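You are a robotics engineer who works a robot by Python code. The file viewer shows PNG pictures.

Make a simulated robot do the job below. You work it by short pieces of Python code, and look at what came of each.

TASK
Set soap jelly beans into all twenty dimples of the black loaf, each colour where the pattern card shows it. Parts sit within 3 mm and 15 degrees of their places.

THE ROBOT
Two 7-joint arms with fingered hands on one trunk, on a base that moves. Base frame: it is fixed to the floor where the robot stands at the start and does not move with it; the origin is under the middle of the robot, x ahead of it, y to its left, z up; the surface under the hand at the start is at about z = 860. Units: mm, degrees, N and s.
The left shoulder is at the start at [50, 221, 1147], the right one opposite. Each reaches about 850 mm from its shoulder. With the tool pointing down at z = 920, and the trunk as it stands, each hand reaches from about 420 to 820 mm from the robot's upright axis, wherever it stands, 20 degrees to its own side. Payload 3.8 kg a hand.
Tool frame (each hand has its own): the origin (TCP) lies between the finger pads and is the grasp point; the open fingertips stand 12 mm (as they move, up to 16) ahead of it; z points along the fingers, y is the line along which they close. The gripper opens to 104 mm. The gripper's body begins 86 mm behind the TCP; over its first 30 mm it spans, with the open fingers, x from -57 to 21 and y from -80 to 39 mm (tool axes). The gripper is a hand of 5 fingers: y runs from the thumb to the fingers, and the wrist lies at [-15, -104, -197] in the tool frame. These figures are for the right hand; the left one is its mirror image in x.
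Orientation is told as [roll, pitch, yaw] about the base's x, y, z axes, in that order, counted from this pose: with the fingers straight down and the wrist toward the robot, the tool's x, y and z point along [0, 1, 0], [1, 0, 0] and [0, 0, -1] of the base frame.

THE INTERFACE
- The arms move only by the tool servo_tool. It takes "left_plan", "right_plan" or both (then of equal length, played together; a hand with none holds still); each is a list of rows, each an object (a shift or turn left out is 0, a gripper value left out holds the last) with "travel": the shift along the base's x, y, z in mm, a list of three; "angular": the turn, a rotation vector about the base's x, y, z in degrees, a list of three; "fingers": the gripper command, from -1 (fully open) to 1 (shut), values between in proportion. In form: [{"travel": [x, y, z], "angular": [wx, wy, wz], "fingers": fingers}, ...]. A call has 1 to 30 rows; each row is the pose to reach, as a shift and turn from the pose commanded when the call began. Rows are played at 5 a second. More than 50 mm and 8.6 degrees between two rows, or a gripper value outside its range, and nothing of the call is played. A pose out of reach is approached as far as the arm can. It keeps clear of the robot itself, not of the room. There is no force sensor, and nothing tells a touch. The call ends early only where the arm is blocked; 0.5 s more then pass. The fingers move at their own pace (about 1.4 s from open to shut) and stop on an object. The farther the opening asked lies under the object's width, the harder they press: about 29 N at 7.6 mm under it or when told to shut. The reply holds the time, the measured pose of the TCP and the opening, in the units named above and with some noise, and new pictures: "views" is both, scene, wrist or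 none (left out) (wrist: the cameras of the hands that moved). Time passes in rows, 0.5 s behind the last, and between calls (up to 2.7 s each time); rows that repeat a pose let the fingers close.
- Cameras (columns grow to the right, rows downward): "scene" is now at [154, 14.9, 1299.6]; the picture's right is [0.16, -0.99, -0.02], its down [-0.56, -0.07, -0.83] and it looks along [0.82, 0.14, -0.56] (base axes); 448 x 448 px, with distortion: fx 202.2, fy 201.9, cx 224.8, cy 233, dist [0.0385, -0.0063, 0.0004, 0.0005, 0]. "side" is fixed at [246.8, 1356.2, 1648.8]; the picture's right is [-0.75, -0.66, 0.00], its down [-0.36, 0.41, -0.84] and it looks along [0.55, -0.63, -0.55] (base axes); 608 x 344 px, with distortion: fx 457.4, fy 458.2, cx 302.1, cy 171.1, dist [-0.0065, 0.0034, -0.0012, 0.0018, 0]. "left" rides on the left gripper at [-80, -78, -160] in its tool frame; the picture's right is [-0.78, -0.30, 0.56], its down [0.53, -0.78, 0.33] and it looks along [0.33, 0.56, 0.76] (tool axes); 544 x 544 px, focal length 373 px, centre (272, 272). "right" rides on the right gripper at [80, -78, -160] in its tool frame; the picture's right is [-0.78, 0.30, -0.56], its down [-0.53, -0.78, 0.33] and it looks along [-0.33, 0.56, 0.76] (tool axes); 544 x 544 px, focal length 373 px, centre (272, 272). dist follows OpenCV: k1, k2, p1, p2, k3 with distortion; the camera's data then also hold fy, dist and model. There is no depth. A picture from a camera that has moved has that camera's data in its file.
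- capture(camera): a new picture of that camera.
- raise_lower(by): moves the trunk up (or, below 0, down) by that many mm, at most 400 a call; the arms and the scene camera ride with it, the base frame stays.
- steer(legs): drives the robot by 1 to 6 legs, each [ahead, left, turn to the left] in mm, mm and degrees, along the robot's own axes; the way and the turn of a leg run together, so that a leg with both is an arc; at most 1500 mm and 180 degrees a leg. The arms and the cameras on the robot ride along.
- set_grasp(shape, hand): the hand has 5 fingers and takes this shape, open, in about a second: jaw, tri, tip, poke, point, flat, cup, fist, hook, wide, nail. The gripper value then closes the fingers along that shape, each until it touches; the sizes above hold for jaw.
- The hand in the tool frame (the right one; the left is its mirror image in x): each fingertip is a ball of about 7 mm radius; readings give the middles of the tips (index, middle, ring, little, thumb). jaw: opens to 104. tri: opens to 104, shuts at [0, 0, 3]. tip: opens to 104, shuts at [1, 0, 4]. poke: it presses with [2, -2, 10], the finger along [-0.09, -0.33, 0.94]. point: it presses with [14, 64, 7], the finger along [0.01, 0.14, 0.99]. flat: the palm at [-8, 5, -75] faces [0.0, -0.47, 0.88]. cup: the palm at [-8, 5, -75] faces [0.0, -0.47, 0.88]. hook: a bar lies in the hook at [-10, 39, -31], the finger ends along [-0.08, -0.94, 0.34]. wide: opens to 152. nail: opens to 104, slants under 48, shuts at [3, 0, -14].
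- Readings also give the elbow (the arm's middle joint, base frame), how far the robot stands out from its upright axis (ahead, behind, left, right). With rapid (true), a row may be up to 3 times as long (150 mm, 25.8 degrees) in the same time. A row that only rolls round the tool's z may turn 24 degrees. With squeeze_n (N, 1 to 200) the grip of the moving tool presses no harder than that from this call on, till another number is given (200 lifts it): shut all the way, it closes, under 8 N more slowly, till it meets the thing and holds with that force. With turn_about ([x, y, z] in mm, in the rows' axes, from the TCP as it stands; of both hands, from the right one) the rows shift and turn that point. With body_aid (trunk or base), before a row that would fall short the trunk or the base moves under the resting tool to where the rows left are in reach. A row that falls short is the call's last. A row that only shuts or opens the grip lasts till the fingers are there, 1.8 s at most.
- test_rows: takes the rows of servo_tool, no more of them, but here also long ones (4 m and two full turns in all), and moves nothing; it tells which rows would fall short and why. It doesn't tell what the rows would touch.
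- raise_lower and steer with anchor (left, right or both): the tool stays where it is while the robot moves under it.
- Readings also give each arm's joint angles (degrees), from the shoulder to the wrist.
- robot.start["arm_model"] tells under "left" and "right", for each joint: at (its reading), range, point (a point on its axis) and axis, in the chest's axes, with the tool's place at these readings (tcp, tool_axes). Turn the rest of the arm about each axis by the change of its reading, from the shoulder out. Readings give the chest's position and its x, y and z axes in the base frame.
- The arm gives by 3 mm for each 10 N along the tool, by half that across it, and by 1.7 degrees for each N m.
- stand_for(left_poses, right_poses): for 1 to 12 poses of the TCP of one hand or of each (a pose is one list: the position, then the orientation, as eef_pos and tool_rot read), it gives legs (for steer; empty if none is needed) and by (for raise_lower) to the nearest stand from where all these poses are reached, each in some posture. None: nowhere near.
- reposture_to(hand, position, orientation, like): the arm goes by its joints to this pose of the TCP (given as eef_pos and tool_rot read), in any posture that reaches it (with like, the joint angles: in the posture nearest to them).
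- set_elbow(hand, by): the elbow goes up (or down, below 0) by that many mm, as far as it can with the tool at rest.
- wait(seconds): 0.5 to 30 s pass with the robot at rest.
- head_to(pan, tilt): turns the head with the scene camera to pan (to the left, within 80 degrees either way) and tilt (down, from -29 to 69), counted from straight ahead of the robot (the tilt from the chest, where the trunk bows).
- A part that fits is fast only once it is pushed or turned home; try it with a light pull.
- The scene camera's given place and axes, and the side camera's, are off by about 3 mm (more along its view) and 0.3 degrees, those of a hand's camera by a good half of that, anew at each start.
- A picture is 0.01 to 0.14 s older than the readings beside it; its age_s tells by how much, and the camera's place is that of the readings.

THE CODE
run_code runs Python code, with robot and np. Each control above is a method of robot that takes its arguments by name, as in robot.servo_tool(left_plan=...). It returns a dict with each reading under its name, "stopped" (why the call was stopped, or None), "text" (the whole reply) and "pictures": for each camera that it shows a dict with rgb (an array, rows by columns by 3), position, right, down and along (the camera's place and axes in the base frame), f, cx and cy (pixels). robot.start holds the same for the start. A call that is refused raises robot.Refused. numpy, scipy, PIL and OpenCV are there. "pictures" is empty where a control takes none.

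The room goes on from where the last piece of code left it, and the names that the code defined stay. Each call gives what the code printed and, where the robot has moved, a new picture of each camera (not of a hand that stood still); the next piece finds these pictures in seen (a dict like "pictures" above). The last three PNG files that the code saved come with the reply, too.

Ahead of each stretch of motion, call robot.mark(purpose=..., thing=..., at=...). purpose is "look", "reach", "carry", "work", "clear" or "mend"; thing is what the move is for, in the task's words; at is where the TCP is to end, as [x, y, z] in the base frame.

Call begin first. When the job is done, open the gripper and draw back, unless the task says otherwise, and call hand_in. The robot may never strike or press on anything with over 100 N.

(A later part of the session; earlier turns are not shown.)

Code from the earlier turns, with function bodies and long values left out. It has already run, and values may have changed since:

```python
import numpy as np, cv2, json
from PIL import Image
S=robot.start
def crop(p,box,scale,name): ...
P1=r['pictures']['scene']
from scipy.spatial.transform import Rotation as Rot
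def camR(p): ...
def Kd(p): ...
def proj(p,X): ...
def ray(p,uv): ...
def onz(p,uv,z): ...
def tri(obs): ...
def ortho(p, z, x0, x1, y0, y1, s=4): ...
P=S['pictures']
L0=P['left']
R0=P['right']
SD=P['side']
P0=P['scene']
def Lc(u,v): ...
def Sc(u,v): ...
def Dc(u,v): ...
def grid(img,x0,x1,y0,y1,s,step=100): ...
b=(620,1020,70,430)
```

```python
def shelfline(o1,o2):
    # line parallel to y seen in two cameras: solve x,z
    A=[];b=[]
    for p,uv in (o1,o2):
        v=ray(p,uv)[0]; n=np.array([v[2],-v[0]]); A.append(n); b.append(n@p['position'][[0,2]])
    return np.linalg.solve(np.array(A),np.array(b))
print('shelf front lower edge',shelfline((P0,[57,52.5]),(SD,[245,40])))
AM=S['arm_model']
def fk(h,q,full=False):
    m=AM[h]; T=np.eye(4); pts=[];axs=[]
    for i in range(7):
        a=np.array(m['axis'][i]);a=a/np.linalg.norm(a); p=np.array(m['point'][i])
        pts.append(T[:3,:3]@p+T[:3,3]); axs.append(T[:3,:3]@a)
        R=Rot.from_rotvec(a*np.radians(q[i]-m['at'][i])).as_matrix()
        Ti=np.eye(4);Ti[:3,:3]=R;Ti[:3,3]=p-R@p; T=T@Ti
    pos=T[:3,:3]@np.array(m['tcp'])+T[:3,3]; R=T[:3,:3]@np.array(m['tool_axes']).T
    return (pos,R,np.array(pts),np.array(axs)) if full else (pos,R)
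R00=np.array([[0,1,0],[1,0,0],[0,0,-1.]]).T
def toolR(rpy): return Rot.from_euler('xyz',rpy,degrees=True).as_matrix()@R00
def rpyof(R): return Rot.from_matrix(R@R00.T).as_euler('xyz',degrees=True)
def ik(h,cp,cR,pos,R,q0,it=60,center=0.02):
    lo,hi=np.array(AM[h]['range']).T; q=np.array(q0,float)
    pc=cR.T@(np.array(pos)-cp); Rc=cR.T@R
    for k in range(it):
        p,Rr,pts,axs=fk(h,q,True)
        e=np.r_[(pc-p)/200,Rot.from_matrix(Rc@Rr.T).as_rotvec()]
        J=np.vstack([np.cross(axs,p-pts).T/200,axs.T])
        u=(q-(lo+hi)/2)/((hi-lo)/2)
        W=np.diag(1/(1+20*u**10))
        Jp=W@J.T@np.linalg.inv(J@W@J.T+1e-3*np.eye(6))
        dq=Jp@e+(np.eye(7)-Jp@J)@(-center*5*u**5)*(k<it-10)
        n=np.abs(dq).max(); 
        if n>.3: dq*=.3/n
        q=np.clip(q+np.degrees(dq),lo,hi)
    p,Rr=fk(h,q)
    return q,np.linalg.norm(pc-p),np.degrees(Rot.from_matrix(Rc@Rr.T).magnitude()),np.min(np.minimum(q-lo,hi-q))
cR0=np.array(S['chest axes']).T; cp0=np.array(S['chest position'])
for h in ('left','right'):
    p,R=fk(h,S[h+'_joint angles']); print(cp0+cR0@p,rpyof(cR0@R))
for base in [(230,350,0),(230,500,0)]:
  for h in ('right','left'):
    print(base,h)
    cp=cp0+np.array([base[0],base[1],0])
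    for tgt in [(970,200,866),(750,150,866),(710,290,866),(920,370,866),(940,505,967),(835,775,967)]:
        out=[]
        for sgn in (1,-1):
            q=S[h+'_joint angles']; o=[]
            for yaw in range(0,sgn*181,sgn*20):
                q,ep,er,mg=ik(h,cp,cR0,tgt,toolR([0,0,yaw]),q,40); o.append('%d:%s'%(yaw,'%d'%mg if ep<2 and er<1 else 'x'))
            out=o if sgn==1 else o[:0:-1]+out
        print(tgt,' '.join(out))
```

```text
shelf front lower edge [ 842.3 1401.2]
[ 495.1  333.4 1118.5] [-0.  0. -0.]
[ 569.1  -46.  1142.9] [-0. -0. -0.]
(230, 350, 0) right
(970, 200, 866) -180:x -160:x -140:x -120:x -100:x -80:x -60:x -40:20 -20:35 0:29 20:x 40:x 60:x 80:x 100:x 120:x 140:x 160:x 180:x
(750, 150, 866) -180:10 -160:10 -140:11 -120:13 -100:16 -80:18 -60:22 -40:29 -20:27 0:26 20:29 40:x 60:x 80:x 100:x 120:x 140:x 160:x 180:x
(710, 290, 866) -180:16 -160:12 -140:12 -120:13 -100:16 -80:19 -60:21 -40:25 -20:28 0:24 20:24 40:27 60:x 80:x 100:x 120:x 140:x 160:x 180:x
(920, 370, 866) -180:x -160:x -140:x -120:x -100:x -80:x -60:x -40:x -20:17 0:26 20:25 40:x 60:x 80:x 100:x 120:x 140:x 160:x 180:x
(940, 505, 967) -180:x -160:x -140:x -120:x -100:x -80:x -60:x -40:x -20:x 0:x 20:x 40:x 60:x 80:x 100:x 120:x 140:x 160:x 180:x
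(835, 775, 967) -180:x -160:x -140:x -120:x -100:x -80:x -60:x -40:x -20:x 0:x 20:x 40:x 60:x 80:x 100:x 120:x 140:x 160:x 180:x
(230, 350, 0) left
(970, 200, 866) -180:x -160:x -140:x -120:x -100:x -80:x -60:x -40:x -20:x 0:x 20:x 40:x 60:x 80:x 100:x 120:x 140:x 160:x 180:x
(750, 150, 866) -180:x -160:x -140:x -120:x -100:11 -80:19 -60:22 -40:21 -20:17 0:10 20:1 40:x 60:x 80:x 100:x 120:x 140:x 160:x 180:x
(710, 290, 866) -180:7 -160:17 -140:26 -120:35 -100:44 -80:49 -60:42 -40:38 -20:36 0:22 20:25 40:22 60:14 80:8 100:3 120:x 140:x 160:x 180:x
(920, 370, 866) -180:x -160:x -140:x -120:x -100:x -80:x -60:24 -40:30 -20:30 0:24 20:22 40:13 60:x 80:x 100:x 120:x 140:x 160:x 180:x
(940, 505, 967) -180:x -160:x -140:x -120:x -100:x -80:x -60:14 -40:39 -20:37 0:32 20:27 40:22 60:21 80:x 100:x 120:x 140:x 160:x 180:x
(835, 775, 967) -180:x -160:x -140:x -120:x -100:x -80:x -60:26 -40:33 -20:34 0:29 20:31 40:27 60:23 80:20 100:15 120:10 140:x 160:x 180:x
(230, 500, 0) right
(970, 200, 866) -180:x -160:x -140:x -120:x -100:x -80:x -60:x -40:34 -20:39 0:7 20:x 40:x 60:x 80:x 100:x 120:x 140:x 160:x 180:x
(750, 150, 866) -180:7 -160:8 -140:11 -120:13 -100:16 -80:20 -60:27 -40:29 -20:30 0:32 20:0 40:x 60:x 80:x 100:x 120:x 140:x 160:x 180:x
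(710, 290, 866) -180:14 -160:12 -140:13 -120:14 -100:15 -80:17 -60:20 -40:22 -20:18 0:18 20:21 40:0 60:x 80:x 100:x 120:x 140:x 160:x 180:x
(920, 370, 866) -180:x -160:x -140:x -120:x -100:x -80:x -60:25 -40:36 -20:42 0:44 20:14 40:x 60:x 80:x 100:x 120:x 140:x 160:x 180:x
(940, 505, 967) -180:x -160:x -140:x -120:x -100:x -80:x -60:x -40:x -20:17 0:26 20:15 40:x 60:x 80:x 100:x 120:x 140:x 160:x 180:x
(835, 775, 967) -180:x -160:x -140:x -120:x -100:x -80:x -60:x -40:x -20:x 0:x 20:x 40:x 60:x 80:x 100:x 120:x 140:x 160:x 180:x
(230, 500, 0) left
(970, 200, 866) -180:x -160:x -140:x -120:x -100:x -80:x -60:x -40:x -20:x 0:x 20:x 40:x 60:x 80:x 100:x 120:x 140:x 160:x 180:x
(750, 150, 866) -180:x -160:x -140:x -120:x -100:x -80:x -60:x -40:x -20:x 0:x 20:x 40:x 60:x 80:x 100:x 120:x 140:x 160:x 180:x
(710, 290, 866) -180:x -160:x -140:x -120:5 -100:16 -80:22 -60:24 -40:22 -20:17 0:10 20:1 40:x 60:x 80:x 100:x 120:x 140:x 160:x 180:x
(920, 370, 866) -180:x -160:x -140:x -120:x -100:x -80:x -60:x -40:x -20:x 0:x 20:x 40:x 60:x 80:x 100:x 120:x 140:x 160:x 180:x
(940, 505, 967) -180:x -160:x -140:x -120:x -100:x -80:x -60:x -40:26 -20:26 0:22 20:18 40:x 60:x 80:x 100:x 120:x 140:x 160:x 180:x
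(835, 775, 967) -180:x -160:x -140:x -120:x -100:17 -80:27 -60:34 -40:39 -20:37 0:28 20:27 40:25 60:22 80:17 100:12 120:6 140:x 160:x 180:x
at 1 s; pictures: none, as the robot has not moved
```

```python
def rotm(a,t):
    K=np.array([[0,-a[2],a[1]],[a[2],0,-a[0]],[-a[1],a[0],0]]); return np.eye(3)+np.sin(t)*K+(1-np.cos(t))*K@K
def unit(v): v=np.array(v,float); return v/np.linalg.norm(v)
def sp1(a,p,q):
    p=p-a*(a@p); q=q-a*(a@q); return np.arctan2(a@np.cross(p,q),p@q)
def euler3(a1,a2,a3,R):
    # R = rot(a1,t1) rot(a2,t2) rot(a3,t3)
    p=a3;q=R@a3; c=a1@a2
    al=(c*(a2@p)-a1@q)/(c*c-1); be=(c*(a1@q)-a2@p)/(c*c-1); cr=np.cross(a1,a2)
    g2=(1-al*al-be*be-2*al*be*c)/(cr@cr)
    if g2<0: return []
    out=[]
    for s in (1,-1):
        z=al*a1+be*a2+s*np.sqrt(g2)*cr
        t2=sp1(a2,p,z); t1=sp1(a1,z,q)
        R3=(rotm(a1,t1)@rotm(a2,t2)).T@R; u=unit(np.cross(a3,a2)); t3=sp1(a3,u,R3@u)
        out.append((t1,t2,t3))
    return out
def iks(h,cp,cR,pos,R,psis=np.radians(np.arange(-180,180,10))):
    m=AM[h]; ax=[unit(a) for a in m['axis']]; pt=np.array(m['point']); at=np.array(m['at']); lo,hi=np.array(m['range']).T
    Sh=pt[1];E=pt[3];W=pt[5]
    Rt=cR.T@R@np.linalg.inv(np.array(m['tool_axes']).T); Wc=cR.T@(np.array(pos)-cp)+Rt@(W-np.array(m['tcp']))
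    d=np.linalg.norm(Wc-Sh); u=W-E; v=Sh-E; a=ax[3]
    up=u-a*(a@u); vp=v-a*(a@v); dp2=d*d-(a@(u-v))**2
    c=(up@up+vp@vp-dp2)/(2*np.linalg.norm(up)*np.linalg.norm(vp))
    if abs(c)>1: return []
    t0=sp1(a,u,v); sols=[]
    for t4 in (t0+np.arccos(c),t0-np.arccos(c)):
        q4=(at[3]+np.degrees(t4)+180)%360-180
        if not lo[3]<=q4<=hi[3]: continue
        w0=unit(E+rotm(a,t4)@u-Sh); w1=unit(Wc-Sh); k=np.cross(w0,w1); Ra=rotm(unit(k),np.arctan2(np.linalg.norm(k),w0@w1))
        for ps in psis:
            Rs=rotm(w1,ps)@Ra
            for s in euler3(ax[0],ax[1],ax[2],Rs):
                qs=(at[:3]+np.degrees(s)+180)%360-180
                if np.any(qs<lo[:3]) or np.any(qs>hi[:3]): continue
                for w in euler3(ax[4],ax[5],ax[6],(Rs@rotm(a,t4)).T@Rt):
                    q=np.r_[qs,q4,(at[4:]+np.degrees(w)+180)%360-180]
                    mg=np.min(np.minimum(q-lo,hi-q))
                    if mg>0: sols.append((mg,q,cp+cR@(Sh+Rs@(E-Sh))))
    return sols
def chest(bx,by,hd,dz=0):
    Rz=Rot.from_euler('z',hd,degrees=True).as_matrix(); return np.array([bx,by,dz])+Rz@cp0,Rz@cR0
# rough beans: colour,x,y,axis
beans0=[('P',970,200,42),('P',938,204,72),('B',941,266,-72),('O',946,316,58),('R',922,372,-35),('O',896,304,-28),('P',895,242,-14),('G',902,206,-13),('R',859,218,86),('G',854,261,7),('O',828,295,72),('Y',793,340,66),('R',754,325,-86),('G',763,263,-33),('B',764,226,46),('B',791,174,-24),('Y',794,140,30),('R',745,153,0),('G',714,187,-50),('Y',706,287,-72)]
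import time
for st in [(230,350,45,0),(230,300,60,0),(230,400,30,0),(230,400,45,80)]:
    cp,cR=chest(*st); print(st)
    for tgt in [(970,200,866),(750,150,866),(710,290,866),(920,370,866),(940,505,967),(835,775,967),(880,785,967)]:
        o=[]
        for yaw in range(-60,141,20):
            s=iks('right',cp,cR,tgt,toolR([0,0,yaw]),np.radians(np.arange(-180,180,15)))
            s=[x for x in s if x[2][2]>980]
            o.append('%d:%2d/%2d'%(yaw,max([x[0] for x in s if x[1][5]>0],default=-1),max([x[0] for x in s if x[1][5]<0],default=-1)))
        print(tgt,' '.join(o))
```

```text
(230, 350, 45, 0)
(970, 200, 866) -60:33/33 -40:43/44 -20:41/45 0:43/46 20:32/45 40:34/49 60:48/44 80:46/40 100:33/30 120:-1/-1 140:-1/-1
(750, 150, 866) -60: 5/ 5 -40: 0/ 0 -20:-1/-1 0: 1/ 1 20: 6/ 6 40:13/13 60:21/19 80:28/22 100:28/19 120:28/26 140:31/29
(710, 290, 866) -60: 5/ 5 -40:-1/-1 -20:-1/-1 0:-1/-1 20:-1/-1 40:-1/-1 60: 3/ 3 80:10/10 100:17/17 120:24/24 140:29/29
(920, 370, 866) -60:15/15 -40:25/25 -20:28/29 0:36/38 20:38/38 40:23/43 60:25/50 80:40/55 100:50/43 120:34/34 140:23/23
(940, 505, 967) -60:13/13 -40:23/23 -20:26/26 0:38/38 20:40/42 40:22/51 60:12/54 80:27/49 100:44/38 120:26/25 140:-1/-1
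(835, 775, 967) -60:-1/-1 -40:-1/-1 -20:-1/-1 0:23/23 20:36/36 40:38/42 60: 9/45 80:17/38 100:-1/-1 120:-1/-1 140:-1/-1
(880, 785, 967) -60:-1/-1 -40:-1/-1 -20:-1/-1 0:-1/-1 20:-1/-1 40:21/26 60:12/17 80:-1/-1 100:-1/-1 120:-1/-1 140:-1/-1
(230, 300, 60, 0)
(970, 200, 866) -60:37/37 -40:37/37 -20:33/33 0:36/36 20:37/41 40:37/37 60:34/34 80:37/34 100:43/27 120:26/21 140:-1/-1
(750, 150, 866) -60: 0/ 0 -40:-1/-1 -20:-1/-1 0:-1/-1 20: 2/ 2 40: 9/ 9 60:17/13 80:24/10 100:28/10 120:31/10 140:31/15
(710, 290, 866) -60: 1/ 1 -40:-1/-1 -20:-1/-1 0:-1/-1 20:-1/-1 40:-1/-1 60:-1/-1 80: 5/ 5 100:12/12 120:19/18 140:24/24
(920, 370, 866) -60:28/28 -40:32/32 -20:35/35 0:32/32 20:32/32 40:32/36 60:29/39 80:43/45 100:49/42 120:43/37 140:25/24
(940, 505, 967) -60:16/15 -40:17/17 -20:22/22 0:34/34 20:39/39 40:29/47 60:23/51 80:33/48 100:46/42 120:30/30 140:10/10
(835, 775, 967) -60:-1/-1 -40:-1/-1 -20:-1/-1 0:32/32 20:41/41 40:43/46 60:17/54 80:12/50 100:31/31 120:-1/-1 140:-1/-1
(880, 785, 967) -60:-1/-1 -40:-1/-1 -20:-1/-1 0:-1/-1 20:34/34 40:31/41 60:17/38 80:18/18 100:-1/-1 120:-1/-1 140:-1/-1
(230, 400, 30, 0)
(970, 200, 866) -60:28/28 -40:36/40 -20:37/46 0:40/57 20:23/62 40:30/62 60:49/52 80:36/36 100:-1/-1 120:-1/-1 140:-1/-1
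(750, 150, 866) -60:13/13 -40: 8/ 8 -20: 6/ 6 0: 8/ 8 20:13/13 40:20/20 60:28/28 80:33/32 100:40/38 120:37/30 140:34/28
(710, 290, 866) -60:11/11 -40: 5/ 5 -20: 0/ 0 0:-1/-1 20:-1/-1 40: 4/ 4 60:10/10 80:18/18 100:26/26 120:33/33 140:38/28
(920, 370, 866) -60:23/23 -40:28/28 -20:36/36 0:34/46 20:36/48 40: 9/52 60:17/61 80:48/53 100:45/39 120:29/27 140:-1/-1
(940, 505, 967) -60:18/18 -40:26/26 -20:31/31 0:43/43 20:43/46 40:14/54 60:15/55 80:36/48 100:28/28 120:-1/-1 140:-1/-1
(835, 775, 967) -60:-1/-1 -40:-1/-1 -20:-1/-1 0:-1/-1 20:17/17 40:24/24 60: 0/25 80:-1/-1 100:-1/-1 120:-1/-1 140:-1/-1
(880, 785, 967) -60:-1/-1 -40:-1/-1 -20:-1/-1 0:-1/-1 20:-1/-1 40:-1/-1 60:-1/-1 80:-1/-1 100:-1/-1 120:-1/-1 140:-1/-1
(230, 400, 45, 80)
(970, 200, 866) -60:34/36 -40:40/51 -20:38/49 0:41/51 20:30/51 40:47/53 60:52/50 80:41/41 100:-1/-1 120:-1/-1 140:-1/-1
(750, 150, 866) -60:13/13 -40:10/10 -20: 7/10 0:13/13 20:18/18 40:25/25 60:30/30 80:29/27 100:29/24 120:33/29 140:38/35
(710, 290, 866) -60: 8/ 8 -40: 3/ 3 -20:-1/-1 0:-1/-1 20: 1/ 1 40: 6/ 6 60:12/12 80:19/19 100:26/26 120:31/31 140:36/34
(920, 370, 866) -60:25/25 -40:34/35 -20:27/40 0:29/41 20:31/42 40:28/47 60:37/56 80:55/56 100:52/46 120:40/35 140:24/24
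(940, 505, 967) -60:20/20 -40:22/22 -20:33/33 0:37/38 20:36/49 40:24/52 60:17/59 80:34/56 100:49/43 120:34/32 140:-1/-1
(835, 775, 967) -60:-1/-1 -40:-1/-1 -20:27/27 0:37/37 20:43/43 40:43/54 60:18/56 80:16/55 100:40/40 120:-1/-1 140:-1/-1
(880, 785, 967) -60:-1/-1 -40:-1/-1 -20:-1/-1 0:32/32 20:42/42 40:35/48 60: 3/47 80:26/32 100:-1/-1 120:-1/-1 140:-1/-1
at 1 s; pictures: none, as the robot has not moved
```

```python
crop(SD,(400,150,608,344),4,'a.png')
for z in (150,250,350,450,600):
    print(z,onz(SD,[[565,343],[575,325],[590,317],[607,316]],z)[:,:2].round(0).tolist())
crop(P0,(0,250,380,420),3,'b.png')
print('table edge',shelfline((P0,[200,272.5]),(SD,[400,283])))
def score(st,verbose=False):
    cp,cR=chest(*st); ps=np.radians(np.arange(-180,180,20)); res=[]
    tg=[((x,y,866),[a+k for k in(-90,90,270) if -60<=a+k<=135]) for c,x,y,a in beans0]+[((940,505,967),[83]),((880,785,967),[83]),((835,775,967),[123]),((905,497,967),[123])]
    for p,ys in tg:
        best=-1
        for yaw in ys:
            s=[x for x in iks('right',cp,cR,p,toolR([0,0,yaw]),ps) if x[2][2]>1000 and x[1][5]<0]
            best=max(best,max([x[0] for x in s],default=-1))
        res.append(int(best))
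    return res
for st in [(230,450,60,100),(230,450,60,160),(200,450,60,120),(230,500,45,100),(230,500,45,160),(200,400,75,100),(180,420,75,120),(230,530,35,100)]:
    print(st,score(st))
```

```text
150 [[210.0, -122.0], [205.0, -236.0], [170.0, -317.0], [120.0, -367.0]]
250 [[213.0, -24.0], [208.0, -130.0], [175.0, -206.0], [128.0, -252.0]]
350 [[215.0, 75.0], [210.0, -24.0], [181.0, -94.0], [137.0, -137.0]]
450 [[218.0, 174.0], [213.0, 83.0], [186.0, 18.0], [145.0, -22.0]]
600 [[221.0, 322.0], [217.0, 242.0], [193.0, 185.0], [158.0, 150.0]]
table edge [548.2 888.6]
(230, 450, 60, 100) [42, 45, 47, 37, 38, 34, 30, 32, 32, 22, 19, 11, 7, 26, 12, 27, 26, 13, 14, 7, 42, 66, 46, 30]
(230, 450, 60, 160) [44, 43, 45, 42, 48, 40, 37, 33, 29, 27, 27, 20, 16, 24, 20, 29, 27, 23, 15, 11, 49, 66, 45, 36]
(200, 450, 60, 120) [45, 49, 51, 43, 43, 38, 32, 30, 37, 27, 27, 19, 14, 31, 20, 27, 31, 16, 20, 13, 43, 60, 44, 29]
(230, 500, 45, 100) [47, 46, 48, 49, 50, 42, 40, 35, 36, 29, 23, 16, 11, 31, 16, 29, 28, 19, 28, 10, 52, 61, 43, 29]
(230, 500, 45, 160) [58, 54, 56, 55, 57, 50, 45, 40, 39, 37, 31, 24, 19, 34, 24, 32, 34, 22, 25, 18, 50, 57, 43, 33]
(200, 400, 75, 100) [46, 41, 43, 40, 37, 33, 29, 26, 30, 21, 23, 15, 11, 20, 16, 26, 30, 12, 16, 10, 34, 64, 44, 30]
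(180, 420, 75, 120) [47, 45, 44, 42, 40, 37, 30, 30, 35, 19, 30, 21, 18, 24, 23, 24, 34, 14, 16, 18, 35, 62, 43, 28]
(230, 530, 35, 100) [50, 53, 58, 50, 61, 54, 43, 41, 41, 37, 28, 20, 15, 32, 20, 30, 35, 25, 34, 13, 50, 53, 37, 26]
at 1 s; pictures: a.png, b.png
```

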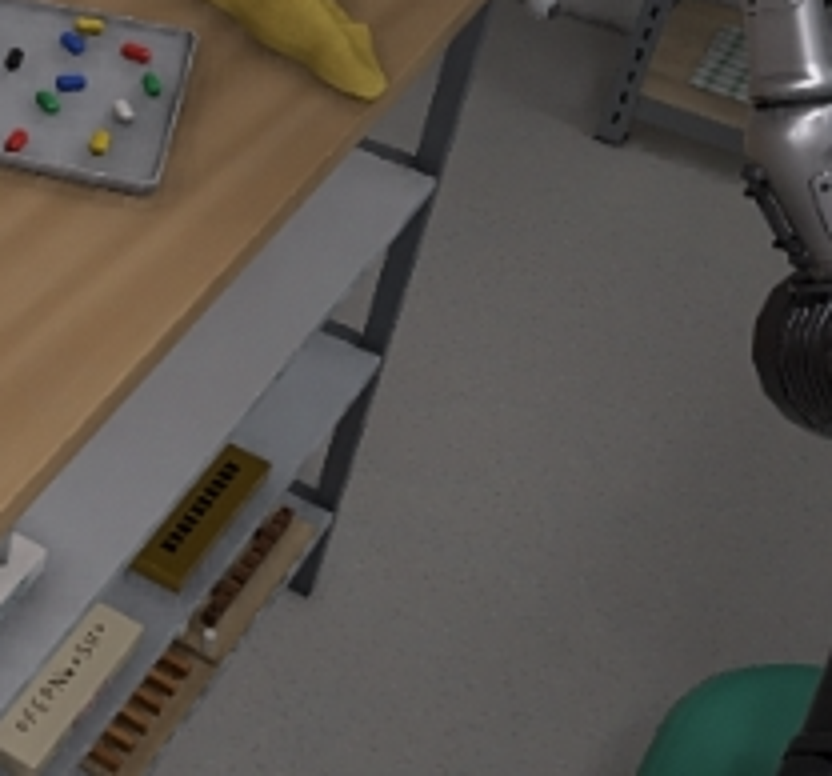

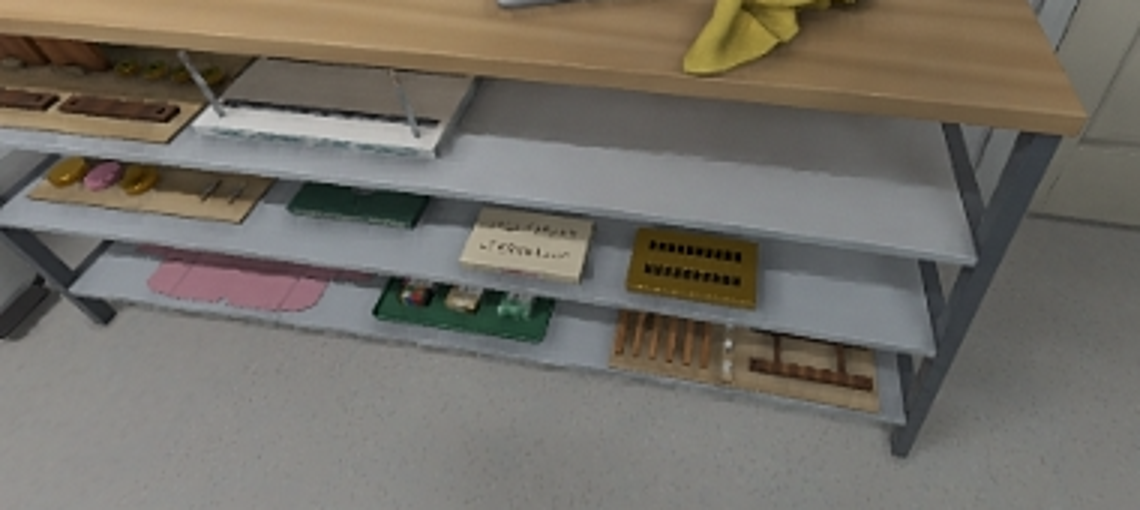

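```python
cp,cR=chest(200,510,45,130)
print(score((200,510,45,130)))
for p,yaw in [((970,200,866),-48),((946,316,866),-32),((922,372,866),55),((745,153,866),90),((706,287,866),18),((754,325,866),4),((940,505,967),83),((905,497,967),123),((880,785,967),83),((835,775,967),123),((700,546,1130),70)]:
    s=[x for x in iks('right',cp,cR,p,toolR([0,0,yaw])) if x[1][5]<0]
    s.sort(key=lambda x:-x[0]); print(p,yaw,int(s[0][0]),s[0][1].round(0),s[0][2].round(0),'elbow z range',int(min(x[2][2] for x in s)),int(max(x[2][2] for x in s)))
s=[x for x in iks('right',cp0,cR0,(400,-320,1000),toolR([0,0,25])) if x[1][5]<0]; s.sort(key=lambda x:-x[0])
for x in s[:5]: print(int(x[0]),x[1].round(0),x[2].round(0))
# swept path of a straight joint move
qa=np.array(S['right_joint angles']); qb=s[0][1]
for t in np.linspace(0,1,11):
    p,R=fk('right',qa+(qb-qa)*t); print((cp0+cR0@p).round(0),end=' ')
```

```text
[62, 53, 54, 54, 56, 46, 41, 24, 47, 37, 33, 25, 20, 35, 26, 33, 36, 24, 34, 19, 49, 51, 33, 26]
(970, 200, 866) -48 62 [  5.  83. -28.  65.  53. -52.  93.] [ 612.  202. 1229.] elbow z range 1048 1307
(946, 316, 866) -32 58 [  1.  82. -22.  82.  42. -56.  95.] [ 610.  201. 1225.] elbow z range 1015 1342
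(922, 372, 866) 55 58 [ -6.  55.  22.  71.  83. -56. -48.] [ 557.  208. 1116.] elbow z range 1036 1320
(745, 153, 866) 90 24 [ -42.   45.   57.   69.  101.  -87. -106.] [ 452.  136. 1142.] elbow z range 1053 1315
(706, 287, 866) 18 19 [  76.    0.  125.  125.  -17.  -91. -113.] [ 597.  557. 1152.] elbow z range 988 1389
(754, 325, 866) 4 20 [ 11. 114. -69. 123.  -7. -36. 141.] [ 593.  197. 1370.] elbow z range 987 1390
(940, 505, 967) 83 49 [ 55.  73. -52.  62. 114. -61. -64.] [ 648.  261. 1217.] elbow z range 1094 1355
(905, 497, 967) 123 29 [  80.   65.  -83.   46.  128.  -85. -104.] [ 671.  311. 1233.] elbow z range 1133 1314
(880, 785, 967) 83 51 [ 83.  42. -84.  53. 105. -49. -37.] [ 677.  429. 1221.] elbow z range 1115 1310
(835, 775, 967) 123 33 [ 85.  33. -83.  36. 121. -74. -84.] [ 666.  476. 1220.] elbow z range 1158 1276
(700, 546, 1130) 70 9 [ 34. 132. -33. 134. 129. -29. -16.] [ 512.  188. 1454.] elbow z range 1055 1536
12 [ 26. 132. -26. 132. 129. -27. -13.] [  19. -447. 1331.]
12 [ 33. 123. -28. 132. 116. -34.  -4.] [  11. -473. 1292.]
12 [ 43. 115. -34. 132. 107. -42.   1.] [   7. -492. 1250.]
12 [ 60. 108. -47. 132. 100. -51.   4.] [   8. -505. 1205.]
12 [ 92. 103. -75. 132.  94. -59.   5.] [  13. -512. 1159.]
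[ 569.  -46. 1143.] [ 526.  -27. 1115.] [ 487.  -25. 1143.] [ 475.  -54. 1201.] [ 494. -114. 1255.] [ 528. -194. 1279.] [ 560. -272. 1260.] [ 569. -332. 1204.] [ 545. -361. 1127.] [ 486. -356. 1052.] [ 400. -320. 1000.]
at 1 s; pictures: none, as the robot has not moved
```

```python
tp=(470,-370,975); 
s=[x for x in iks('right',cp0,cR0,tp,toolR([0,0,25])) if x[1][5]<0]
s.sort(key=lambda x:abs(x[2][2]-1100)+ 0.3*abs(x[2][1]+500))
for x in s[:3]: print(int(x[0]),x[1].round(0),x[2].round(0))
qb=s[0][1]
for t in np.linspace(0,1,11):
    p,R=fk('right',qa+(qb-qa)*t); print((cp0+cR0@p).round(0),end=' ')
robot.mark(purpose="reach",thing="jelly beans",at=list(tp))
r=robot.reposture_to(hand='right',position=list(tp),orientation=[0,0,25],like=[float(v) for v in qb])
print(r['text'])
robot.mark(purpose="reach",thing="jelly beans",at=[470,-370,1105])
r=robot.raise_lower(by=130)
print(r['text'])
```

```text
30 [  4.  76.  16. 113.  85. -69.  -5.] [  74. -506. 1084.]
30 [-17.  84.  32. 113.  91. -62.  -5.] [  67. -513. 1125.]
30 [ 12.  68.  14. 113.  79. -77.  -7.] [  85. -494. 1045.]
[ 569.  -46. 1143.] [ 537.   17. 1138.] [ 516.   38. 1194.] [ 528.   -3. 1272.] [ 570.  -98. 1325.] [ 619. -218. 1324.] [ 653. -329. 1270.] [ 656. -403. 1182.] [ 624. -429. 1089.] [ 560. -412. 1014.] [ 470. -370.  975.] time: 6.1
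left_eef_pos: [496.4, 333.3, 1117.8]
left_tool_rot: [0.0, 0.1, -0.1]
left_grip_width: 103.7
left_shape: jaw
left_fingertips: [[-6.3, 58.4, 3.5], [11.3, 58.8, 4.5], [27.4, 59.3, 0.6], [43.3, 56.1, -18.8], [-0.5, -58.5, 2.3]]
left_joint angles: [59.7, 50.8, -7.7, 111.0, 56.4, -111.1, 22.5]
left_elbow: [216.9, 443.5, 1053.3]
right_eef_pos: [469.4, -369.1, 974.8]
right_tool_rot: [0.1, 0.0, 25.0]
right_grip_width: 104.0
right_shape: jaw
right_fingertips: [[6.1, 58.2, 2.4], [-10.7, 58.5, 4.9], [-28.4, 61.1, -0.2], [-42.7, 56.8, -19.0], [-0.1, -59.0, 2.0]]
right_joint angles: [5.3, 75.3, 15.6, 113.2, 84.7, -70.3, -5.6]
right_elbow: [74.9, -508.0, 1081.2]
trunk travel left (down, up): [-225.0, 231.0]
robot x, y, heading: [0.7, -0.8, -0.1]
stands out: [573.0, 316.0, 522.0, 575.0]
chest position: [10.2, -0.4, 1153.1]
chest axes: [[0.9901, 0.0, -0.1406], [0.0, 1.0, 0.0], [0.1406, 0.0, 0.9901]]
head pan, tilt: [37.9, 26.0]
time: 8.3
left_eef_pos: [497.1, 333.7, 1246.4]
left_tool_rot: [-0.1, 0.1, 0.0]
left_grip_width: 103.7
left_shape: jaw
left_fingertips: [[-6.3, 58.4, 3.5], [11.3, 58.8, 4.5], [27.4, 59.3, 0.6], [43.3, 56.1, -18.8], [-0.5, -58.5, 2.3]]
left_joint angles: [57.0, 48.9, -12.7, 104.7, 53.6, -107.8, 20.5]
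left_elbow: [197.4, 437.4, 1194.6]
right_eef_pos: [470.1, -369.7, 1103.6]
right_tool_rot: [-0.2, 0.1, 24.9]
right_grip_width: 104.0
right_shape: jaw
right_fingertips: [[6.1, 58.2, 2.4], [-10.7, 58.5, 4.9], [-28.4, 61.1, -0.2], [-42.7, 56.8, -19.0], [-0.1, -59.0, 2.0]]
right_joint angles: [19.1, 69.3, -2.0, 106.9, 79.3, -74.1, -7.2]
right_elbow: [77.9, -496.4, 1189.8]
trunk travel left (down, up): [-355.0, 101.0]
robot x, y, heading: [0.7, -0.8, -0.1]
stands out: [573.0, 316.0, 514.0, 565.0]
chest position: [-20.1, -0.3, 1282.8]
chest axes: [[0.9996, 0.0, -0.0299], [0.0, 1.0, 0.0001], [0.0299, -0.0001, 0.9996]]
head pan, tilt: [37.9, 26.0]
at 8 s; pictures: scene, right, left, side
```

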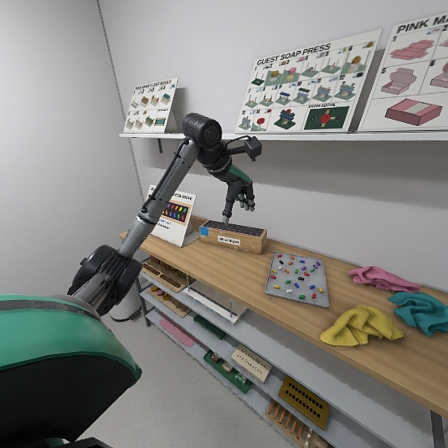

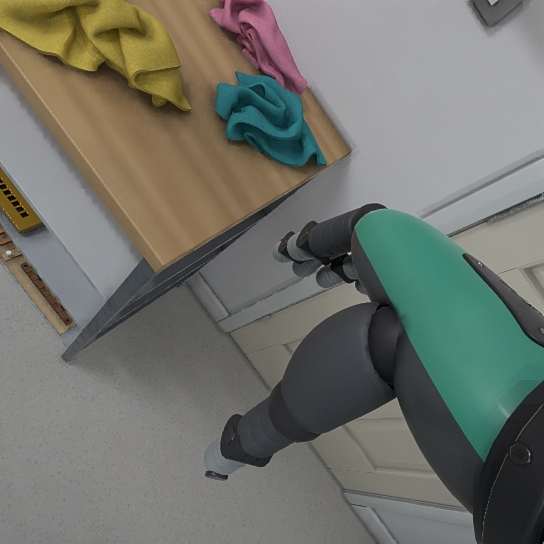

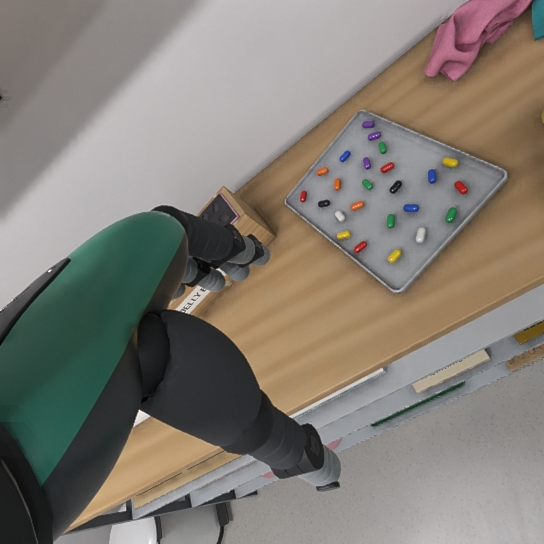

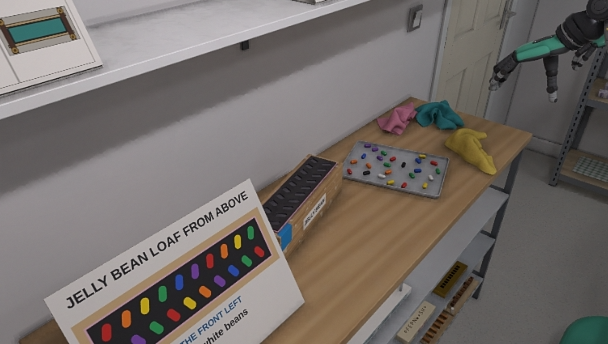

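```python
P2=dict(seen)
cp0=np.array(r['chest position'])-np.array([0.7,-0.8,0]); cR0=np.array(r['chest axes']).T
for st in [(200,510,45,0),(200,540,45,0),(215,540,45,0),(200,520,55,0),(200,560,40,0),(200,580,35,0)]:
    print(st,score(st))
print(robot.stand_for(right_poses=[[970,200,866,0,0,-48],[835,775,967,0,0,123],[706,287,866,0,0,18],[905,497,967,0,0,123]])['text'])
```

```text
(200, 510, 45, 0) [55, 54, 56, 60, 61, 51, 36, -1, 47, 36, 37, 30, 23, 35, 29, 32, 39, 25, 34, 21, 48, 30, -1, 22]
(200, 540, 45, 0) [52, 55, 55, 63, 59, 51, 24, -1, 47, 32, 38, 30, 25, 32, 31, 30, 38, 23, 35, 23, 49, 42, -1, 25]
(215, 540, 45, 0) [58, 54, 53, 61, 54, 45, 36, -1, 44, 34, 35, 27, 22, 32, 28, 30, 37, 23, 33, 21, 51, 49, 31, 29]
(200, 520, 55, 0) [51, 52, 52, 50, 48, 42, 36, -1, 40, 27, 35, 26, 22, 30, 26, 28, 35, 18, 27, 19, 51, 55, 40, 30]
(200, 560, 40, 0) [45, 61, 57, 59, 53, 49, -1, -1, 52, 21, 42, 33, 28, 33, 34, 33, 43, 23, 34, 26, 41, 35, -1, -1]
(200, 580, 35, 0) [35, 56, 50, 59, 46, 41, -1, -1, 54, -1, 45, 36, 31, 39, 37, 38, 46, 30, 34, 29, 30, 27, -1, -1]
legs: [[225.0, 525.0, 0.0], [0.0, 0.0, 60.0]]
by: -200.0
at 8 s; pictures: scene, side
```

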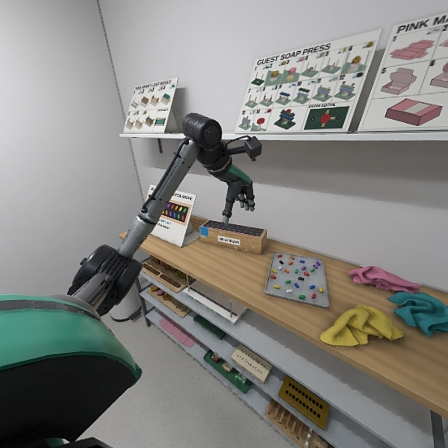

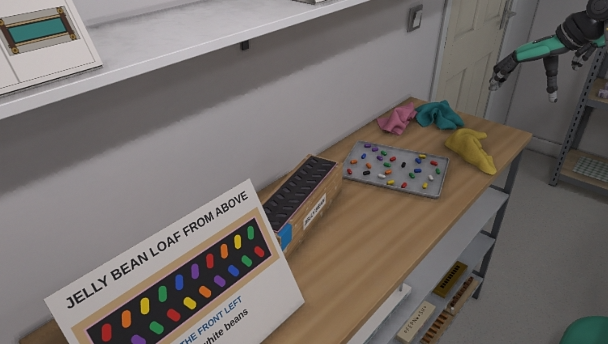

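```python
for st in [(215,490,55,0),(215,480,60,0),(215,500,60,0),(225,500,55,0),(210,470,65,0),(225,480,55,0)]:
    print(st,score(st))
```

```text
(215, 490, 55, 0) [47, 50, 52, 48, 46, 41, 33, 35, 37, 29, 30, 23, 18, 34, 23, 29, 32, 15, 23, 16, 54, 54, 38, 29]
(215, 480, 60, 0) [47, 46, 48, 46, 41, 36, 30, 30, 35, 26, 29, 21, 17, 30, 22, 27, 32, 13, 19, 16, 43, 59, 45, 30]
(215, 500, 60, 0) [49, 46, 48, 45, 40, 36, 32, 31, 36, 26, 30, 22, 18, 30, 23, 27, 31, 14, 21, 17, 42, 63, 45, 31]
(225, 500, 55, 0) [46, 48, 50, 47, 43, 39, 31, 35, 36, 29, 29, 21, 17, 33, 22, 28, 30, 15, 22, 16, 54, 60, 45, 30]
(210, 470, 65, 0) [48, 44, 45, 42, 41, 34, 33, 28, 35, 23, 27, 21, 17, 27, 22, 26, 29, 13, 18, 16, 42, 61, 45, 31]
(225, 480, 55, 0) [44, 48, 50, 47, 44, 39, 32, 34, 35, 30, 28, 21, 16, 31, 21, 27, 29, 15, 21, 14, 55, 55, 40, 30]
at 8 s; pictures: none, as the robot has not moved
```

```python
robot.mark(purpose="reach",thing="jelly beans",at=[788,668,1104])
r=robot.steer(legs=[[215,290,55]])
print(r['text'])
```

```text
time: 11.6
left_eef_pos: [70.7, 940.5, 1246.8]
left_tool_rot: [-0.1, 0.0, 54.8]
left_grip_width: 103.7
left_shape: jaw
left_fingertips: [[-6.3, 58.4, 3.5], [11.3, 58.8, 4.5], [27.4, 59.3, 0.6], [43.3, 56.1, -18.8], [-0.5, -58.5, 2.3]]
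left_joint angles: [57.3, 48.9, -12.7, 104.8, 53.7, -107.9, 20.5]
left_elbow: [-184.6, 753.4, 1193.3]
right_eef_pos: [629.6, 510.9, 1104.1]
right_tool_rot: [-0.1, 0.2, 79.8]
right_grip_width: 104.0
right_shape: jaw
right_fingertips: [[6.1, 58.2, 2.4], [-10.7, 58.5, 4.9], [-28.4, 61.1, -0.2], [-42.7, 56.8, -19.0], [-0.1, -59.0, 2.0]]
right_joint angles: [19.4, 69.3, -2.0, 106.8, 79.5, -74.3, -7.2]
right_elbow: [507.5, 118.5, 1190.7]
trunk travel left (down, up): [-354.0, 103.0]
robot x, y, heading: [59.3, 340.9, 54.7]
stands out: [572.0, 377.0, 514.0, 564.0]
chest position: [44.8, 325.1, 1283.1]
chest axes: [[0.5772, 0.816, -0.0301], [-0.8164, 0.5774, -0.0008], [0.0167, 0.025, 0.9995]]
head pan, tilt: [37.9, 26.0]
at 12 s; pictures: scene, right, left, side
```

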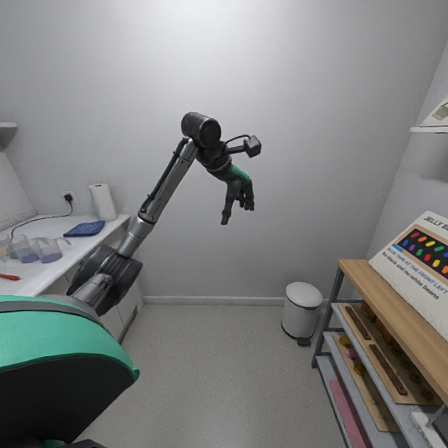

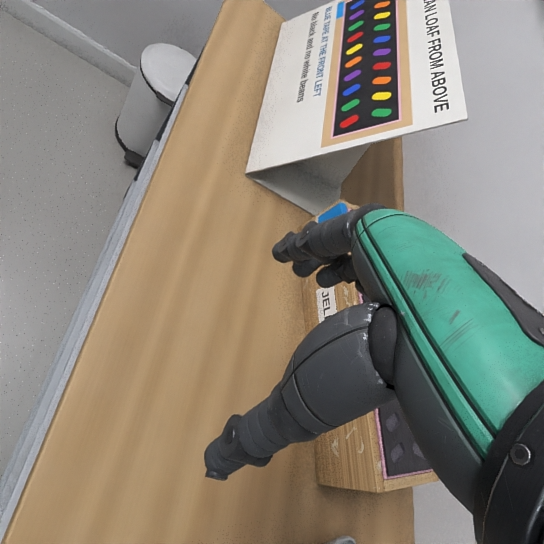

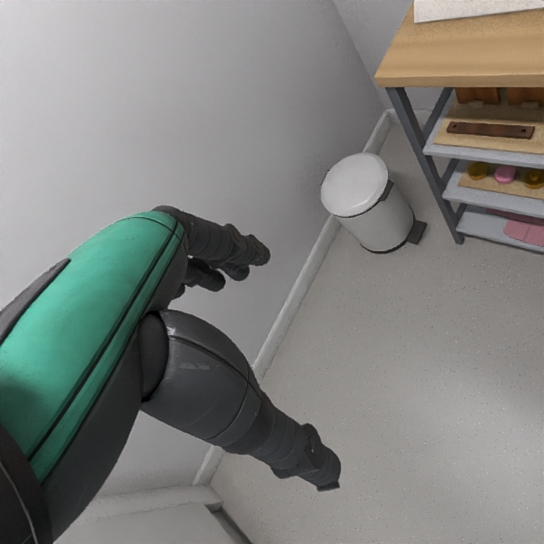

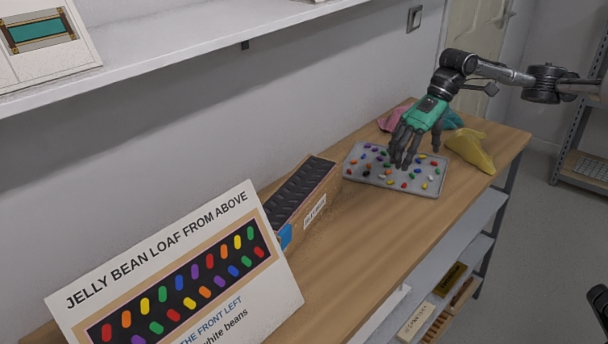

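```python
P3=dict(seen)
im=Image.fromarray(P3['right']['rgb']).crop((270,0,480,180)).rotate(90,expand=True).resize((900,1050),Image.BICUBIC); im.save('a.png')
robot.mark(purpose="look",thing="bench with loaf and tray",at=[630,511,1104])
r=robot.head_to(pan=-35,tilt=48)
P4=r['pictures']['scene']
crop(P4,(0,0,448,448),2.2,'b.png')
```

```text
at 13 s; pictures: scene, side, a.png, b.png
```

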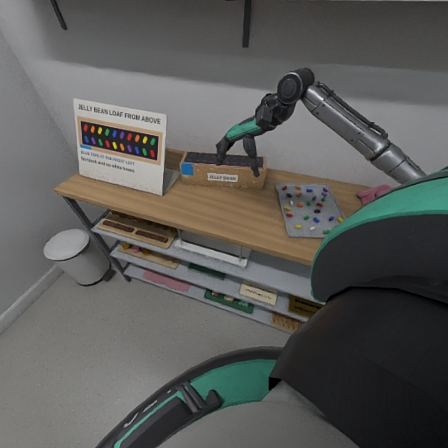

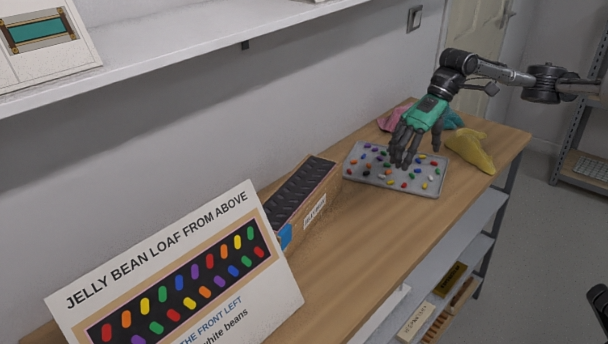

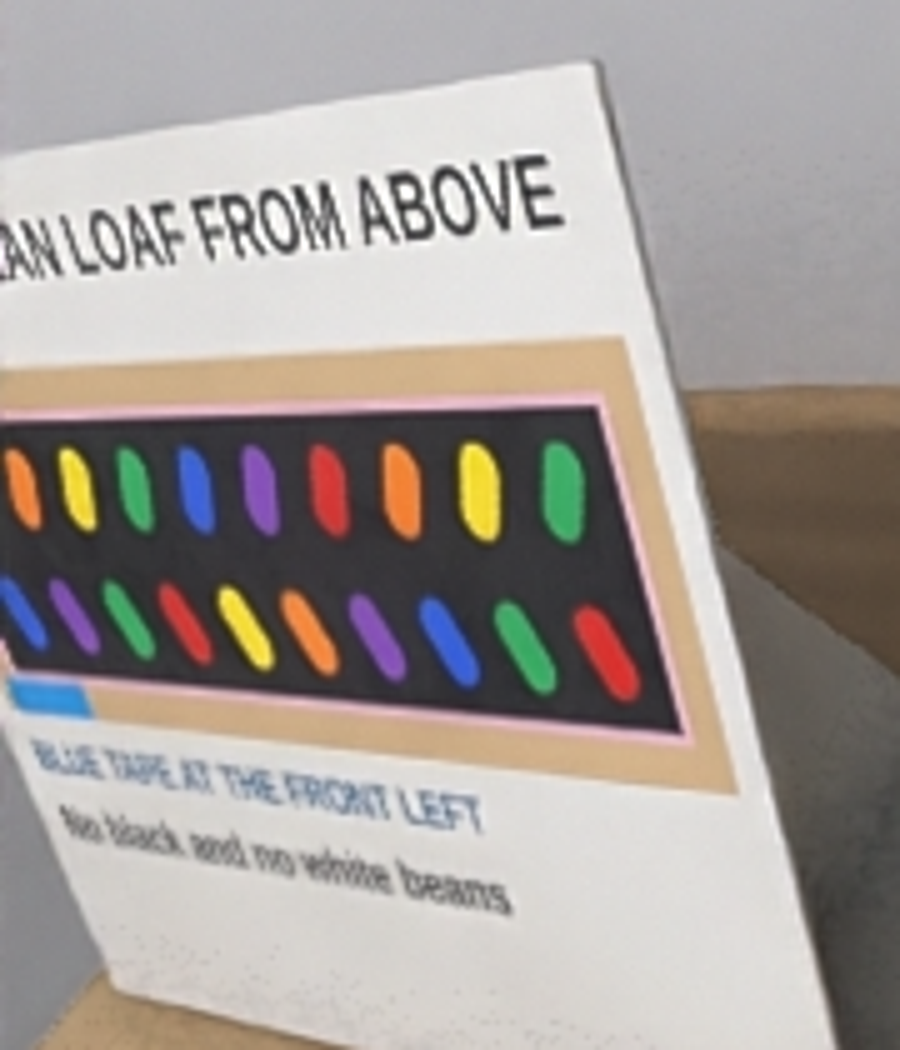

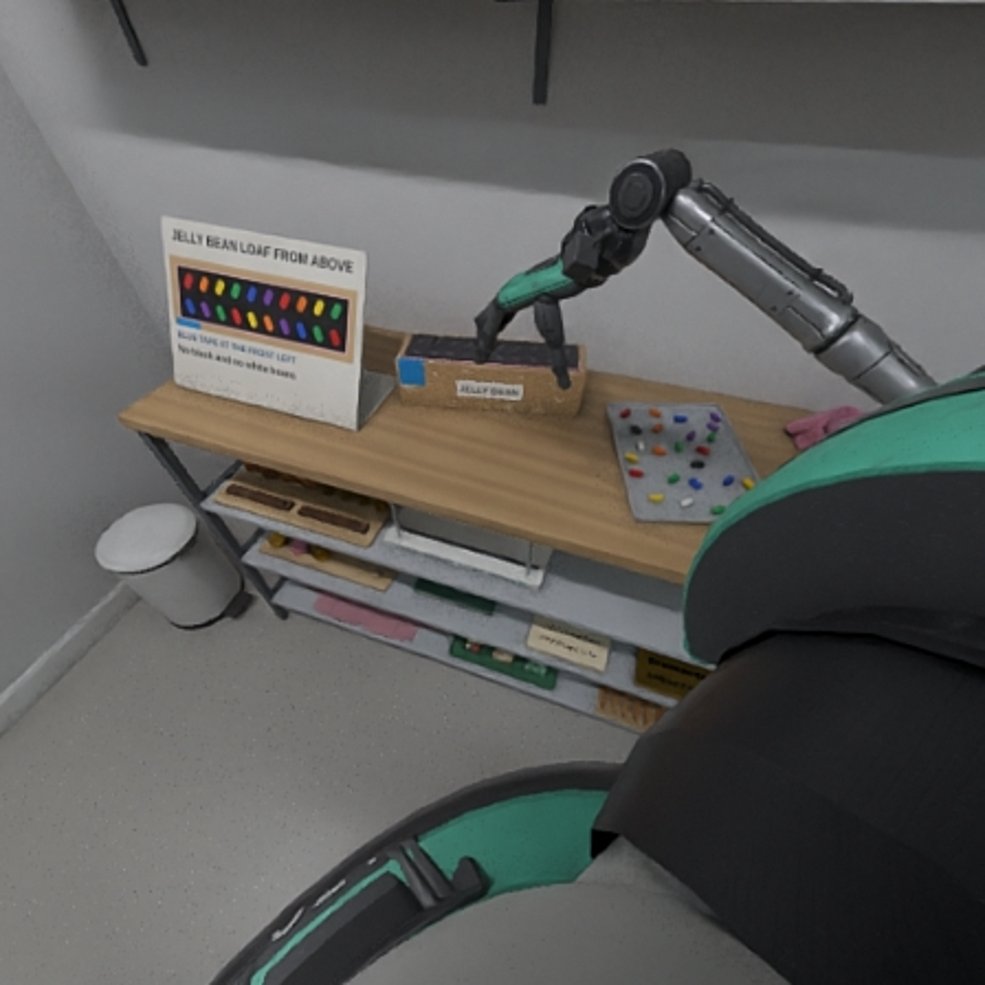

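```python
BACK='ROYGBPROYG'; FRONT='BPGRYOPBGR'
print(P4['position'])
for z in (100,300):
    print(z,(onz(P4,[[100,445],[150,392],[190,368],[230,351],[280,346]],z)[:,:2]-[59,341]).round(0).tolist())
print('left leg foot',onz(P4,[[128,281]],0),'right leg foot',onz(P0,[[300,401]],0),onz(SD,[[475,298]],0))
print('left wall',onz(P4,[[10,328],[55,278]],0))
print('low shelf',tri([(P0,np.array([904/3,250+421/3])),(SD,np.array([400+332/4,150+515/4]))]))
print('mid shelf',tri([(P0,np.array([935/3,250+353/3])),(SD,np.array([400+381/4,150+357/4]))]))
print('top shelf',tri([(P0,np.array([976/3,250+261/3])),(SD,np.array([400+435/4,150+178/4]))]))
```

```text
[ 138.8  377.6 1412.9]
100 [[-195.0, 495.0], [28.0, 393.0], [183.0, 248.0], [330.0, 71.0], [453.0, -191.0]]
300 [[-153.0, 425.0], [36.0, 339.0], [167.0, 216.0], [292.0, 66.0], [396.0, -156.0]]
left leg foot [[ 586.  1285.4    0. ]] right leg foot [[ 599.8 -267.9    0. ]] [[ 591.2 -256.1    0. ]]
left wall [[  74.6 1764.4    0. ]
 [ 428.2 1802.6    0. ]]
low shelf (array([ 586. , -247.4,  143. ]), [array([-0.1,  1.5]), array([-1. , -1.1])])
mid shelf (array([ 584.2, -247.5,  374.2]), [array([-0.1,  1.2]), array([-0.7, -0.8])])
top shelf (array([ 583.4, -246.6,  602.7]), [array([-0.1,  0.8]), array([-0.4, -0.6])])
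at 13 s; pictures: none, as the robot has not moved
```

```python
robot.mark(purpose="reach",thing="jelly beans",at=[786,665,1104])
r=robot.steer(legs=[[215,-38,0]])
print(r['text'])
P5={'right':robot.capture(camera='right')['pictures']['right']}
r=robot.set_grasp(shape='nail',hand='right')
print(r['text'])
```

```text
time: 16.2
left_eef_pos: [226.8, 1092.8, 1248.0]
left_tool_rot: [-0.1, 0.1, 54.7]
left_grip_width: 103.7
left_shape: jaw
left_fingertips: [[-6.3, 58.4, 3.5], [11.3, 58.8, 4.5], [27.4, 59.3, 0.6], [43.3, 56.1, -18.8], [-0.5, -58.5, 2.3]]
left_joint angles: [57.3, 48.9, -12.7, 104.8, 53.7, -107.9, 20.5]
left_elbow: [-30.5, 907.2, 1194.6]
right_eef_pos: [786.8, 665.0, 1103.4]
right_tool_rot: [0.1, 0.1, 79.6]
right_grip_width: 104.0
right_shape: jaw
right_fingertips: [[6.1, 58.2, 2.4], [-10.7, 58.5, 4.9], [-28.4, 61.1, -0.2], [-42.7, 56.8, -19.0], [-0.1, -59.0, 2.0]]
right_joint angles: [19.4, 69.3, -2.0, 106.8, 79.5, -74.3, -7.2]
right_elbow: [660.0, 270.8, 1189.5]
trunk travel left (down, up): [-354.0, 103.0]
robot x, y, heading: [209.5, 492.1, 54.7]
stands out: [573.0, 376.0, 513.0, 565.0]
chest position: [201.5, 477.0, 1282.4]
chest axes: [[0.5787, 0.815, -0.0306], [-0.8153, 0.579, 0.0003], [0.0179, 0.0248, 0.9995]]
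head pan, tilt: [-35.1, 48.0]
time: 17.1
left_eef_pos: [228.3, 1090.8, 1248.6]
left_tool_rot: [-0.1, 0.0, 54.7]
left_grip_width: 103.7
left_shape: jaw
left_fingertips: [[-6.3, 58.4, 3.5], [11.3, 58.8, 4.5], [27.4, 59.3, 0.6], [43.3, 56.1, -18.8], [-0.5, -58.5, 2.3]]
left_joint angles: [57.3, 48.9, -12.7, 104.7, 53.7, -107.9, 20.5]
left_elbow: [-30.5, 907.2, 1194.6]
right_eef_pos: [785.2, 662.4, 1105.5]
right_tool_rot: [0.0, 0.0, 79.6]
right_grip_width: 97.7
right_shape: nail
right_fingertips: [[-0.3, 58.9, 1.7], [-9.3, -3.5, -42.2], [-24.5, -6.7, -52.3], [-37.1, -9.1, -56.6], [-0.1, -59.0, 2.0]]
right_joint angles: [19.4, 69.3, -2.0, 106.8, 79.5, -74.3, -7.2]
right_elbow: [660.0, 270.8, 1189.5]
trunk travel left (down, up): [-354.0, 103.0]
robot x, y, heading: [209.3, 491.9, 54.7]
stands out: [571.0, 376.0, 514.0, 565.0]
chest position: [199.3, 476.4, 1282.5]
chest axes: [[0.5787, 0.815, -0.0294], [-0.8153, 0.579, 0.0], [0.017, 0.0239, 0.9996]]
head pan, tilt: [-35.1, 48.0]
at 17 s; pictures: scene, right, left, side
```

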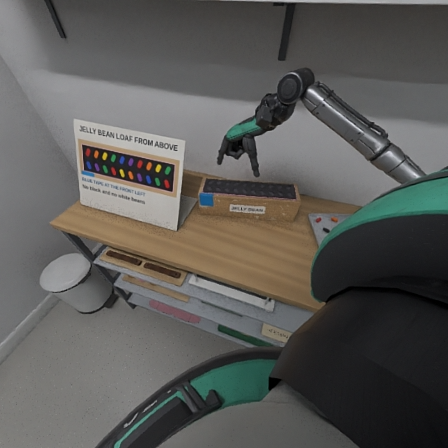

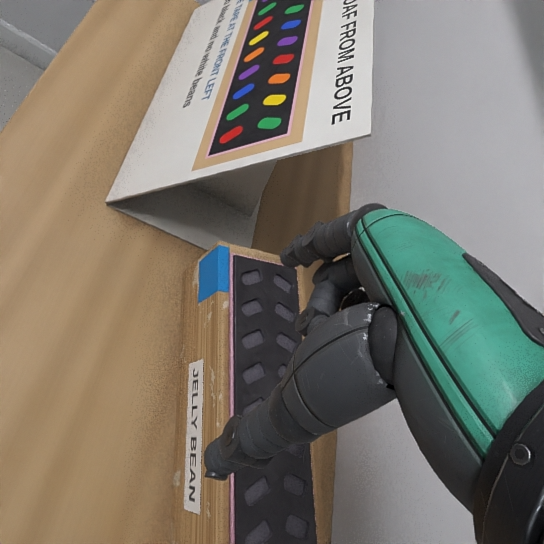

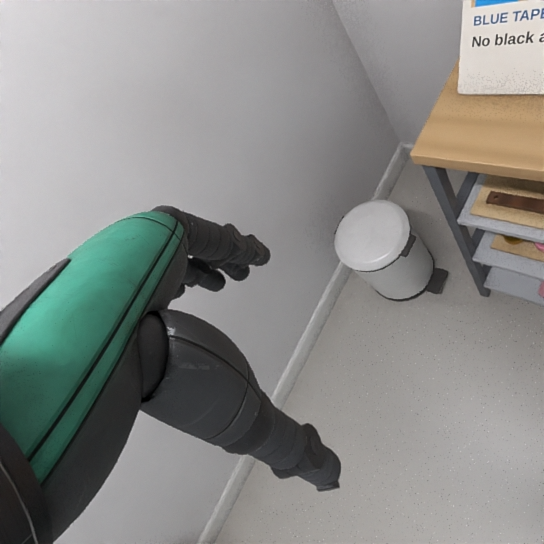

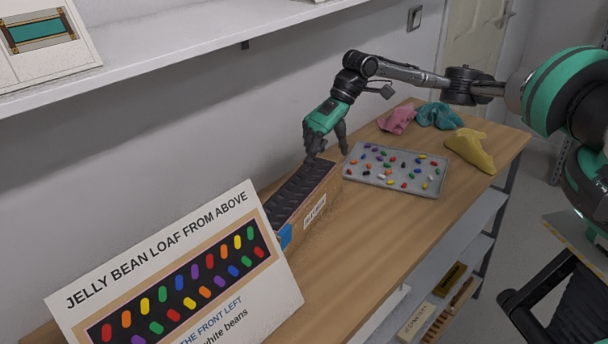

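```python
DB=[]
def snap(tag,n=3):
    # averaged still picture of the right hand camera, with averaged pose
    ps=[];rs=[]
    for i in range(n):
        r=robot.capture(camera='right'); ps.append(r['pictures']['right']); rs.append(r)
    p=dict(ps[-1]); p['rgb']=np.clip(np.mean([q['rgb'].astype(float) for q in ps],0)+.5,0,255).astype(np.uint8)
    for k in ('position','right','down','along'): p[k]=np.mean([q[k] for q in ps],0)
    p['tag']=tag; p['raw']=[(q['position'],q['along']) for q in ps]; p['r']={k:v for k,v in rs[-1].items() if k not in('pictures',)}
    if 'right_eef_pos' in rs[-1]:
        p['tcp']=np.mean([x['right_eef_pos'] for x in rs],0); p['rpy']=np.mean([x['right_tool_rot'] for x in rs],0)
    DB.append(p); return p
A=snap('start',4)
print(A['r'].keys()); print(A['r']['text'])
for a,b_ in A['raw']: print(np.round(a,2).tolist(),np.round(b_,4).tolist())
crop(A,(170,220,370,544),3.4,'a.png')
b=(780,1020,440,850)
Image.fromarray(grid(ortho(A,960,*b,s=3),*b,3,50)).save('b.png')
```

```text
dict_keys(['stopped', 'text', 'taken'])
taken
[692.6, 601.9, 1265.5] [0.43, 0.4865, -0.7605]
[692.6, 601.9, 1265.5] [0.43, 0.4865, -0.7605]
[692.6, 601.9, 1265.5] [0.43, 0.4865, -0.7606]
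[692.6, 601.9, 1265.5] [0.43, 0.4865, -0.7605]
at 19 s; pictures: a.png, b.png
```

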